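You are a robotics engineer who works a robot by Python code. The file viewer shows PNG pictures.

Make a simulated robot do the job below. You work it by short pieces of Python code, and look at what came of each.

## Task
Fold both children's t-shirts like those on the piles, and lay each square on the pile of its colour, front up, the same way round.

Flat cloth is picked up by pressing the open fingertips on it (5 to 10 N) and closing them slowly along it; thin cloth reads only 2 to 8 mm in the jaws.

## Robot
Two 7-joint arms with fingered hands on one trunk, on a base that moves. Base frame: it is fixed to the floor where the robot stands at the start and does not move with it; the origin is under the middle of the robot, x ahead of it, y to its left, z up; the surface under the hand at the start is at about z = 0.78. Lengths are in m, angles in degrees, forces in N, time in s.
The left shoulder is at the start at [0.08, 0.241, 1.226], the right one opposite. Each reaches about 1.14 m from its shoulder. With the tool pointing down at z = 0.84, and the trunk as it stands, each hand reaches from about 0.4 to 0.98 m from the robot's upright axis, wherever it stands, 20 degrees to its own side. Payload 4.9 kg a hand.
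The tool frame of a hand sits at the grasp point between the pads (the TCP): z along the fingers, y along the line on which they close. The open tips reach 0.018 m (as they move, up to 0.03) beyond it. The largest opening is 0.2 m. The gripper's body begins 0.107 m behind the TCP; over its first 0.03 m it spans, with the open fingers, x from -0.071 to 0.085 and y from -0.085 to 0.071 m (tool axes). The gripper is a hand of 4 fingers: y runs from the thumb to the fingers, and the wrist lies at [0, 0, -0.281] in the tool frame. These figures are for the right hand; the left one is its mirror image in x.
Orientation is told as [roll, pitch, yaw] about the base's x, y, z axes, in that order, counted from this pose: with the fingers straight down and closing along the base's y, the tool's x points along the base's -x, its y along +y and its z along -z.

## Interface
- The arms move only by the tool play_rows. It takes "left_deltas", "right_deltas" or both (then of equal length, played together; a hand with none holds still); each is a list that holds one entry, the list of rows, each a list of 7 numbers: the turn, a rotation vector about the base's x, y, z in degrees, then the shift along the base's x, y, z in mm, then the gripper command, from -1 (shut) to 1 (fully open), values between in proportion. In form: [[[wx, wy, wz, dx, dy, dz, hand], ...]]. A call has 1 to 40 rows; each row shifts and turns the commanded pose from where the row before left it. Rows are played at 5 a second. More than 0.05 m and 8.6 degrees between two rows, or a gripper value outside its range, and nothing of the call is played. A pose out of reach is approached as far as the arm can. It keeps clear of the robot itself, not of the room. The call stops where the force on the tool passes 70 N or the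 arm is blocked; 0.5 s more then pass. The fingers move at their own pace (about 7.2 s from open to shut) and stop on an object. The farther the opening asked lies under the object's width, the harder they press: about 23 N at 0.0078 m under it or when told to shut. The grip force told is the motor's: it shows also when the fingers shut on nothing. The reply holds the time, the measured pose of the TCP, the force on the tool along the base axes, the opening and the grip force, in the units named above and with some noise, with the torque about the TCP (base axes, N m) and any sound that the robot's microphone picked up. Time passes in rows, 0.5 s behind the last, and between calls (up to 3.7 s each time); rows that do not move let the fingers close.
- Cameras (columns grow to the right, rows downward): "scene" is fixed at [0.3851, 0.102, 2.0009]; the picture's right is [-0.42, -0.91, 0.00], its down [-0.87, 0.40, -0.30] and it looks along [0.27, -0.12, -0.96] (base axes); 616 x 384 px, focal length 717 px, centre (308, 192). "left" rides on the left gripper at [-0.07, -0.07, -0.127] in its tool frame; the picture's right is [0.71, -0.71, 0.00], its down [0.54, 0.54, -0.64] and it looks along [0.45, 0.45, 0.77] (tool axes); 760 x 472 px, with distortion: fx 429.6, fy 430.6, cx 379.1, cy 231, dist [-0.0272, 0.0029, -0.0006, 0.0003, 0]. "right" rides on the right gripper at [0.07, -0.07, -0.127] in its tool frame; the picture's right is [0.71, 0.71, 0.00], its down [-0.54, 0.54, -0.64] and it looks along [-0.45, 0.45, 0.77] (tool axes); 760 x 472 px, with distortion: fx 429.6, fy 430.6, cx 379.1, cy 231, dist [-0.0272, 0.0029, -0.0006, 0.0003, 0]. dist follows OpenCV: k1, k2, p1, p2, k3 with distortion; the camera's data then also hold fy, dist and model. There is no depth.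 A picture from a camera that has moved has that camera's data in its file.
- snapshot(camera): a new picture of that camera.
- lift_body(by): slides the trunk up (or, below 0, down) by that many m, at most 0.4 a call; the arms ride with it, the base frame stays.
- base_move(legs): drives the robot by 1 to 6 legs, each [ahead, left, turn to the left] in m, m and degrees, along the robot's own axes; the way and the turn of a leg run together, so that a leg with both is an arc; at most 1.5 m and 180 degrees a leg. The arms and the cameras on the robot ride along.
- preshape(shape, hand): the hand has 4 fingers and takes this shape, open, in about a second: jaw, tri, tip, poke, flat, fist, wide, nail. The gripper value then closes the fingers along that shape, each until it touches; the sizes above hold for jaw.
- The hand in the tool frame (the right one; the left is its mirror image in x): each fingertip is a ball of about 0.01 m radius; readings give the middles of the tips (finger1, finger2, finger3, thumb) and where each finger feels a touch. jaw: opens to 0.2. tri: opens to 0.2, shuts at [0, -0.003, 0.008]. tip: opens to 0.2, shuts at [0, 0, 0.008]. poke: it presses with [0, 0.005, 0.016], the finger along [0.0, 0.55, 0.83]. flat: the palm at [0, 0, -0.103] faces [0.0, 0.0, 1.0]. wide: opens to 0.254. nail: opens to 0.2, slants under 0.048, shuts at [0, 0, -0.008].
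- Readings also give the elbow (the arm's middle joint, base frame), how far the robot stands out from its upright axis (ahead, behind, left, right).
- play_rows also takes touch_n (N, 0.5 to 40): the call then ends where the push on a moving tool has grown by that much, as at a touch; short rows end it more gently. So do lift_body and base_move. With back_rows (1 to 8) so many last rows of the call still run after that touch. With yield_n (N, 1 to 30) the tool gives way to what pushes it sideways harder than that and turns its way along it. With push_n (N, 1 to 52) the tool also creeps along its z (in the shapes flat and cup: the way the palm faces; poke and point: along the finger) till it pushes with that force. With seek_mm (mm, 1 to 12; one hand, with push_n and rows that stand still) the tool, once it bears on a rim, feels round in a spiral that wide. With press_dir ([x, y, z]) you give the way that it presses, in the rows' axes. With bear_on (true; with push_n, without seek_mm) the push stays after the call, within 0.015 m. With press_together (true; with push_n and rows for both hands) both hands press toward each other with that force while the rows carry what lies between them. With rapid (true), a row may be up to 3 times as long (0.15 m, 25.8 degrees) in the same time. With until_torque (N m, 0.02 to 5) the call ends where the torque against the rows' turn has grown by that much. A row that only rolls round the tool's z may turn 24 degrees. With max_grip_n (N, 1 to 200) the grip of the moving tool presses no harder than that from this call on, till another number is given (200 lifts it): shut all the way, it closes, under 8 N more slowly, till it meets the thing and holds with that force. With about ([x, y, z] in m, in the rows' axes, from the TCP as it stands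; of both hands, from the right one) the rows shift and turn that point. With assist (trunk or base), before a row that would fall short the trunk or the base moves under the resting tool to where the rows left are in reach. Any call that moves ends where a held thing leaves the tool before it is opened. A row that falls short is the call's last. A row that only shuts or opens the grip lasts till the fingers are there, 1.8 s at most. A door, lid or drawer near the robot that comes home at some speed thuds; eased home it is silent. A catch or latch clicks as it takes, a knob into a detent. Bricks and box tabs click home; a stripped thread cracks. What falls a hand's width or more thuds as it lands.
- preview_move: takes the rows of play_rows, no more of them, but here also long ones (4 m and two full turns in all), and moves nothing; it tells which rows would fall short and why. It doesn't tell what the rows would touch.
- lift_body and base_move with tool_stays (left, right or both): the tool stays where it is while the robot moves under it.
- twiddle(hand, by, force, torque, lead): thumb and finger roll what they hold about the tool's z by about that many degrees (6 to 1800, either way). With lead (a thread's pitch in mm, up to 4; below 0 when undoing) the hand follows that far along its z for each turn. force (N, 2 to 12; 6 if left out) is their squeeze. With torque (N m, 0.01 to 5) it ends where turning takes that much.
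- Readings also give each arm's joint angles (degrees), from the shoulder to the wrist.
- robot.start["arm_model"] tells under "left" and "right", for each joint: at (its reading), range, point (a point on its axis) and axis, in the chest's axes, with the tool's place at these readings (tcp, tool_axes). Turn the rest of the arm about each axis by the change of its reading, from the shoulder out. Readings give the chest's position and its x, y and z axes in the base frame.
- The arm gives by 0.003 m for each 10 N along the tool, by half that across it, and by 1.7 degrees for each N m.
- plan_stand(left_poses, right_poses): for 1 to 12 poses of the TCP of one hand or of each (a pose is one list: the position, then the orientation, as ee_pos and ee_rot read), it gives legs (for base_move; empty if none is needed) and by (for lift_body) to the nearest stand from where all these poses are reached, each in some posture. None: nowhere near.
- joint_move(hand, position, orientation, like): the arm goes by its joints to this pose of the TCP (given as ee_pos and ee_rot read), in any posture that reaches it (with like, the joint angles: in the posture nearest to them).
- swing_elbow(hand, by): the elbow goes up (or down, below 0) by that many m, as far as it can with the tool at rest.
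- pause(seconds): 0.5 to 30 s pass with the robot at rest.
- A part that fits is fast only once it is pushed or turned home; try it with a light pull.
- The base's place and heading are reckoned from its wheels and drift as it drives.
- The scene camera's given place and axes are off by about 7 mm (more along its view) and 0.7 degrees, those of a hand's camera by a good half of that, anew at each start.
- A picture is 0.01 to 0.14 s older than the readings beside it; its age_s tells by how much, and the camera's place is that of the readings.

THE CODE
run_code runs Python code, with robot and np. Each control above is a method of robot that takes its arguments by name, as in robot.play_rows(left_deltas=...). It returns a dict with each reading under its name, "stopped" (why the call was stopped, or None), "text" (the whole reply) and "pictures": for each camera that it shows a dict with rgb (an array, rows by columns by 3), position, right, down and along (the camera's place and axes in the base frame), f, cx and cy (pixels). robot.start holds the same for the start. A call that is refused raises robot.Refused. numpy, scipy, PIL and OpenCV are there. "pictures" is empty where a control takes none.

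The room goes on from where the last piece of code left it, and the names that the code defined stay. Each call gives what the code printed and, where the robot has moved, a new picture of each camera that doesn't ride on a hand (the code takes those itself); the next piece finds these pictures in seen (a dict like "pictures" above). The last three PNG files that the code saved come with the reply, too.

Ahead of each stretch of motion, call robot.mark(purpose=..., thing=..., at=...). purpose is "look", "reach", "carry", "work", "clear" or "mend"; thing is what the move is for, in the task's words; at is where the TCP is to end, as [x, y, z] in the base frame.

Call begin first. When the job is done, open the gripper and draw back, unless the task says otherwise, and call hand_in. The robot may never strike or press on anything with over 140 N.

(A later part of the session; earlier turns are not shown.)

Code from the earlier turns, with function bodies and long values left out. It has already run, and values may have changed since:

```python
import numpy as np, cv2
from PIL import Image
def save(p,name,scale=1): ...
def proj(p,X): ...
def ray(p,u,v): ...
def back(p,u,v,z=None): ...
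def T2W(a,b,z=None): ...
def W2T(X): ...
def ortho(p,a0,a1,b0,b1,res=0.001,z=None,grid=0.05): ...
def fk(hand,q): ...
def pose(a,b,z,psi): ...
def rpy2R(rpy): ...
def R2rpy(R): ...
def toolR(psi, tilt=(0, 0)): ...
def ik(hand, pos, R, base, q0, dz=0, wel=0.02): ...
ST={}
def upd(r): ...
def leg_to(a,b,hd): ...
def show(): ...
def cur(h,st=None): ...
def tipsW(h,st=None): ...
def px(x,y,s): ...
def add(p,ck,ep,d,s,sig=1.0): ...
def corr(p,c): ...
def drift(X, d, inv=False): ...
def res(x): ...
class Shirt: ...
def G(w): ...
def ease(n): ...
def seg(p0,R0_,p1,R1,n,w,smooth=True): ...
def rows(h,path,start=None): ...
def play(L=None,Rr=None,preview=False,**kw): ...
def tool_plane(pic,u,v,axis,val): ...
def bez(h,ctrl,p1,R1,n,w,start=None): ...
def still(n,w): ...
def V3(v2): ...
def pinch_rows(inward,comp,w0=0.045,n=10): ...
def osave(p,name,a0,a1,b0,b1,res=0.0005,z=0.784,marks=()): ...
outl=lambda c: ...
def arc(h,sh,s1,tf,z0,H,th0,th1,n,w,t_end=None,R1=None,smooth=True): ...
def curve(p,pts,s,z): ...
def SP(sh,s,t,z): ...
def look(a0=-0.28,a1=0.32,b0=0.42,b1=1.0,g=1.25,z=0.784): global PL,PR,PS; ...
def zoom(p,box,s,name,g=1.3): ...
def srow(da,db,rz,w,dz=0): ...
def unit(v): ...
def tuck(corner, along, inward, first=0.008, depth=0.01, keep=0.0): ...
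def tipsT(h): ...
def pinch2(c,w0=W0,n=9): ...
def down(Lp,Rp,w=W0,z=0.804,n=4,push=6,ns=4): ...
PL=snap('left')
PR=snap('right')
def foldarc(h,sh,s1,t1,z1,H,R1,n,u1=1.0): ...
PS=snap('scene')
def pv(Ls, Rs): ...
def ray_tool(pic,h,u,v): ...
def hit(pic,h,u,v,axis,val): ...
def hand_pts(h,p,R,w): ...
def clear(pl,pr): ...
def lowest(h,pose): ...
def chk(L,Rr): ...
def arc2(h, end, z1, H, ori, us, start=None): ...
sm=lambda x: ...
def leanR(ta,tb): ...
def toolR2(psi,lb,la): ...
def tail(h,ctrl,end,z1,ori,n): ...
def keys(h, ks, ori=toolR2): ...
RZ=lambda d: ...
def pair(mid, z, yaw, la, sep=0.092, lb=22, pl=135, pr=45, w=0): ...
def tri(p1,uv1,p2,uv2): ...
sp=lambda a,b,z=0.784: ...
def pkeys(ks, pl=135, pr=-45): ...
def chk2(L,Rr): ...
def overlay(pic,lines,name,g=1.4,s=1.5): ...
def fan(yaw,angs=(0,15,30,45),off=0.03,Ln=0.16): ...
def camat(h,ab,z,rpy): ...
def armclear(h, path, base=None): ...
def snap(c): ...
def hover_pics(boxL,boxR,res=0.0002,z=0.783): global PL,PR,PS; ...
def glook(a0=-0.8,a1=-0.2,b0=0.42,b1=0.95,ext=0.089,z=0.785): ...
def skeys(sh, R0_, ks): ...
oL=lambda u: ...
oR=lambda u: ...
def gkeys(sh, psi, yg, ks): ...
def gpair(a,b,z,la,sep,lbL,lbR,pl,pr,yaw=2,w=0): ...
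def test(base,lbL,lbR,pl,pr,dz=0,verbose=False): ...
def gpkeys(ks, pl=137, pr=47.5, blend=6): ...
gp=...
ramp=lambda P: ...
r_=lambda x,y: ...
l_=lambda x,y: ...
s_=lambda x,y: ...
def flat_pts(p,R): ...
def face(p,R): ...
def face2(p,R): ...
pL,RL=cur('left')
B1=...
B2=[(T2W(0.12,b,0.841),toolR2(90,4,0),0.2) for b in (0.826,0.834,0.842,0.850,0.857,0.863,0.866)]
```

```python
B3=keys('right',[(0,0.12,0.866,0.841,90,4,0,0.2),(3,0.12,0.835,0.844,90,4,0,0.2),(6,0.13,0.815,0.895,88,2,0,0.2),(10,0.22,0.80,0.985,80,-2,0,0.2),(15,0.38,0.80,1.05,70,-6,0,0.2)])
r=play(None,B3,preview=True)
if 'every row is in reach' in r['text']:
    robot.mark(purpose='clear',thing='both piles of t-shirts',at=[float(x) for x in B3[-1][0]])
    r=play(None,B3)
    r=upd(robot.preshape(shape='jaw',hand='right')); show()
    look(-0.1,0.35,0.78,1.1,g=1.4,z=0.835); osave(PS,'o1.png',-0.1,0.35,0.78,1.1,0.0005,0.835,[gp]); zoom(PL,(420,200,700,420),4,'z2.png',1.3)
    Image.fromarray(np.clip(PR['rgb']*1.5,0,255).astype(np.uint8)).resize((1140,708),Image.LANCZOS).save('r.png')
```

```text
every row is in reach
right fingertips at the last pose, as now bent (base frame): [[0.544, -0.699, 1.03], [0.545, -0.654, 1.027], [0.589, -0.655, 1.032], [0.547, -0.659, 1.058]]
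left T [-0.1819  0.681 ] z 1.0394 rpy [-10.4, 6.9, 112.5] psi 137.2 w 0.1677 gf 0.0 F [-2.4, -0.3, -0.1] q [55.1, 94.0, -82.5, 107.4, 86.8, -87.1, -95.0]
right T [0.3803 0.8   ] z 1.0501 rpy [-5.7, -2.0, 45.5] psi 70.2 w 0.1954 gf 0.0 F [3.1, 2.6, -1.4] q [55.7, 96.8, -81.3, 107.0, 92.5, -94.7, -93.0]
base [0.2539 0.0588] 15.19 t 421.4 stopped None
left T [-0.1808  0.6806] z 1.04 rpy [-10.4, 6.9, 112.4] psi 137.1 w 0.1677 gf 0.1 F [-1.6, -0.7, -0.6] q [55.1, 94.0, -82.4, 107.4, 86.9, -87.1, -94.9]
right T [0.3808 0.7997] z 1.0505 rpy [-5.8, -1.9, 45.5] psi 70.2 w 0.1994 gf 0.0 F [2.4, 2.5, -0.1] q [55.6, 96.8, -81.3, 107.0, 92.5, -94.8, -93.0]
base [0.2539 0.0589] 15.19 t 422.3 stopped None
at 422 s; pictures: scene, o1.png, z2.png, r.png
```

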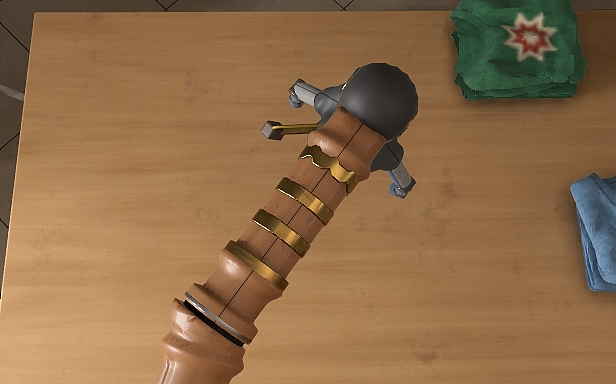

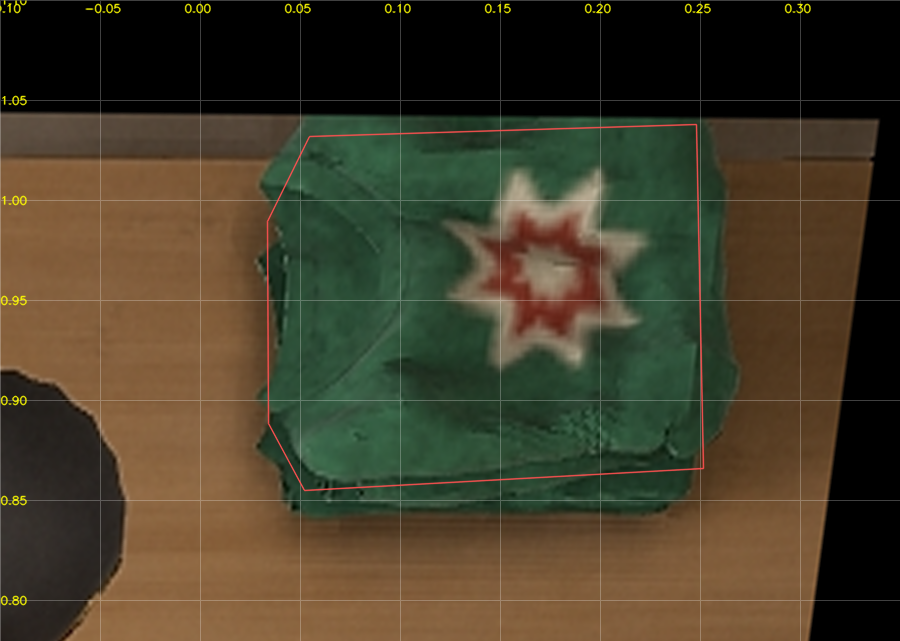

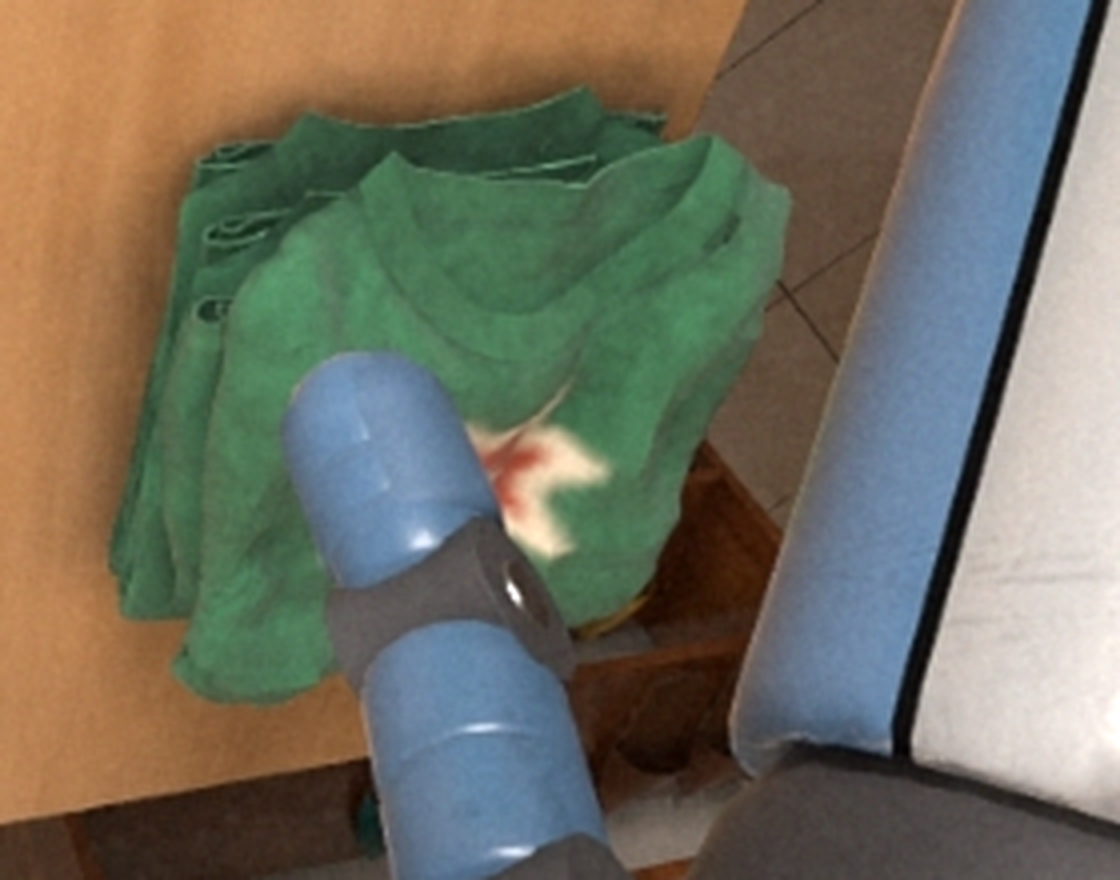

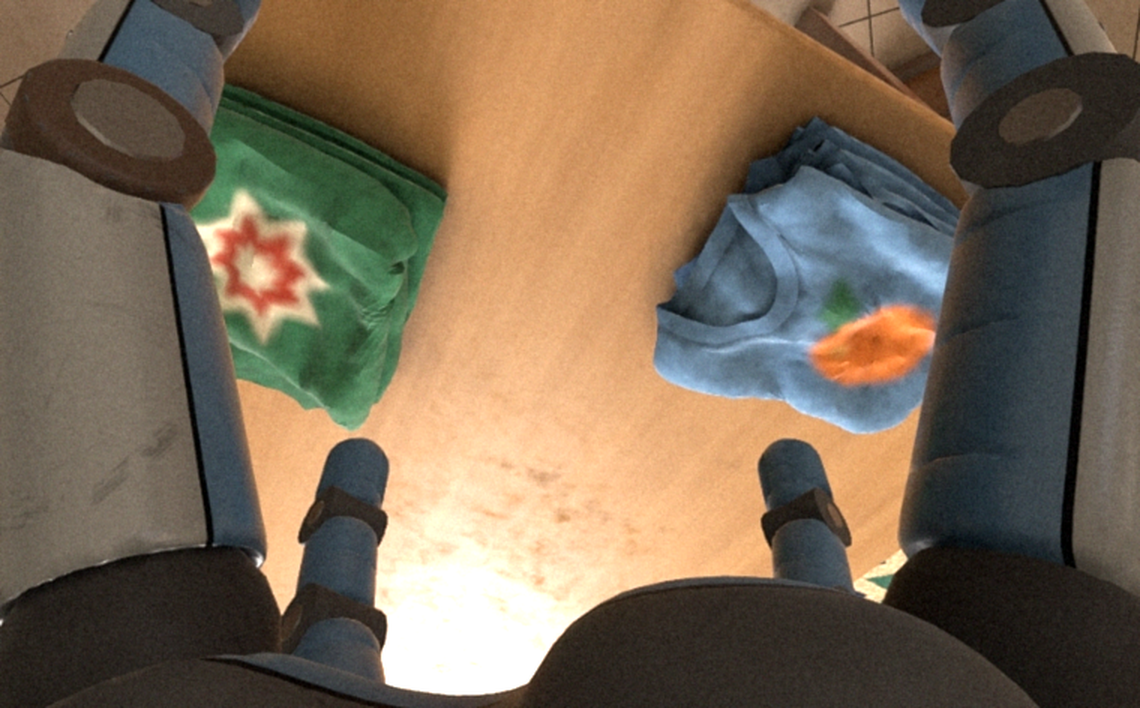

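```python
PR=snap('right'); PS=snap('scene')
osave(PR,'o2.png',0.0,0.46,0.44,1.1,0.0006,0.838,[gp,np.array([[0.205,0.51],[0.383,0.51],[0.383,0.708],[0.205,0.708],[0.205,0.51]])])
osave(PR,'o3.png',0.0,0.46,0.44,1.1,0.0006,0.795,[gp])
osave(PS,'o1.png',0.0,0.46,0.44,1.1,0.0006,0.838,[gp])
```

```text
at 422 s; pictures: o2.png, o3.png, o1.png
```

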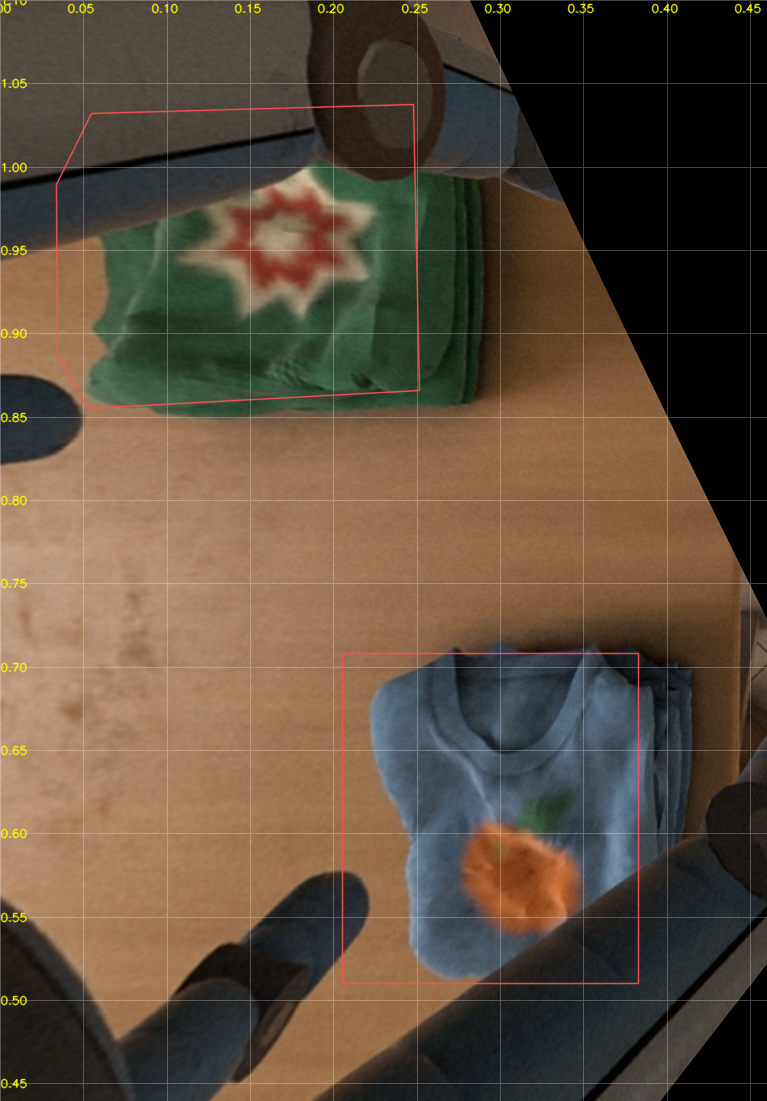

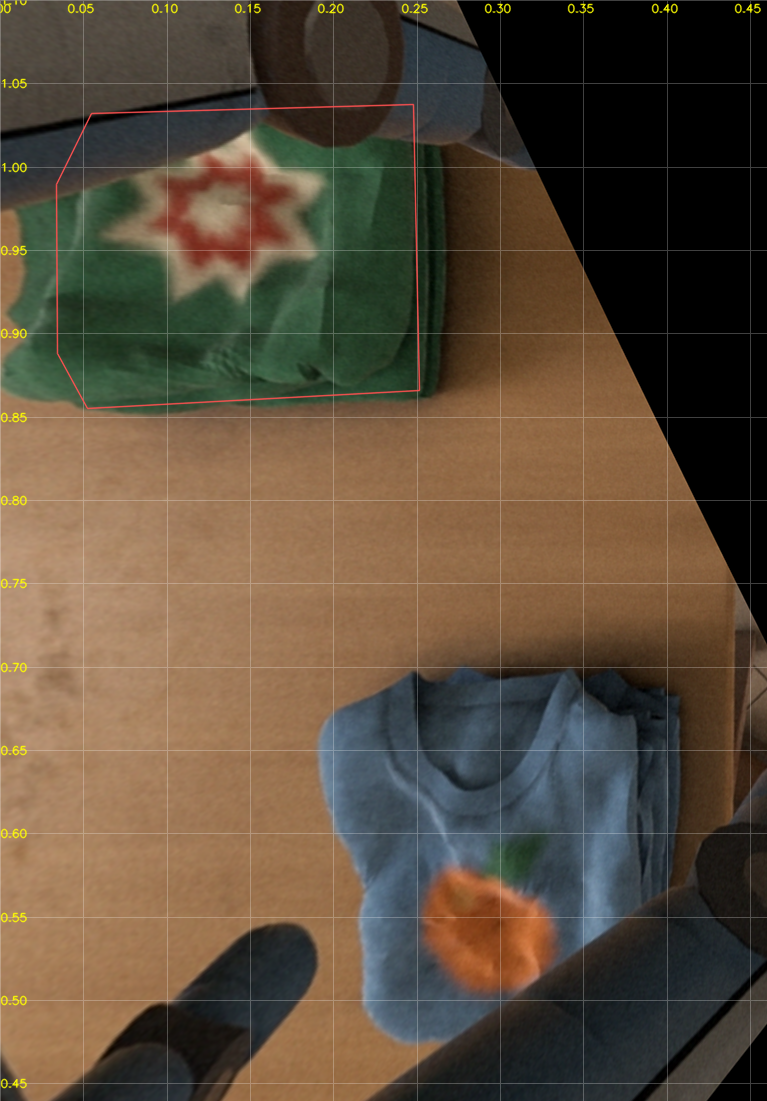

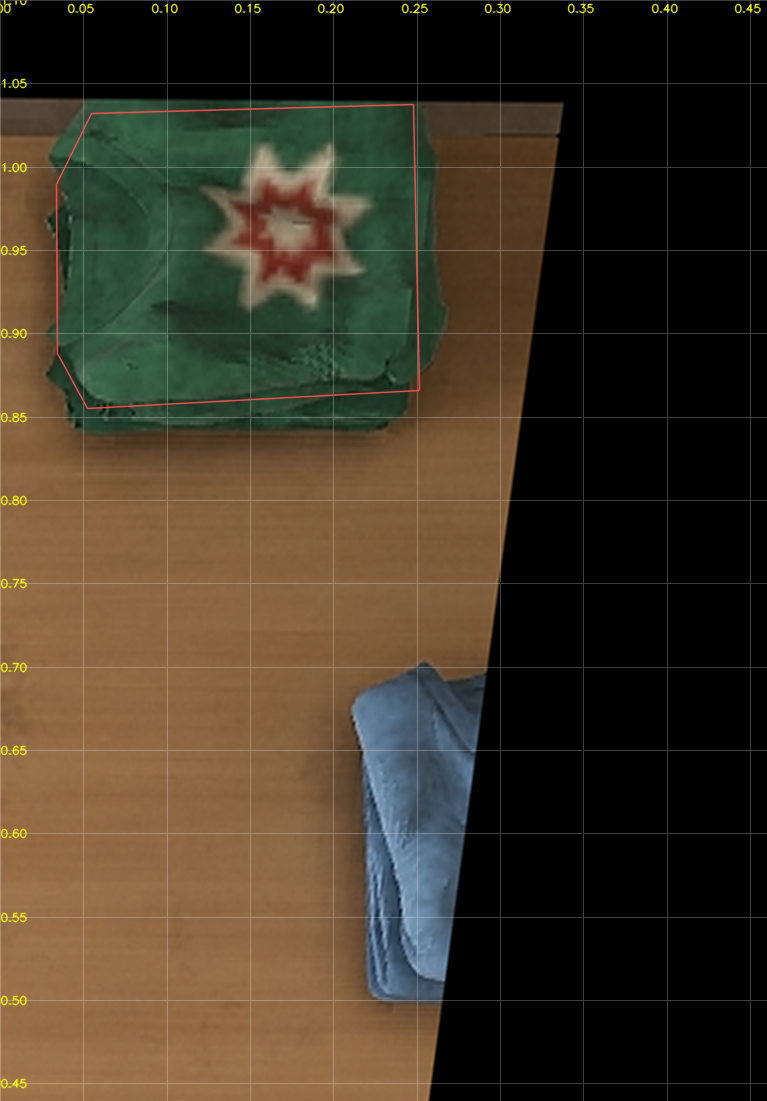

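Request:
hand_in()

```text
Handed in.
```

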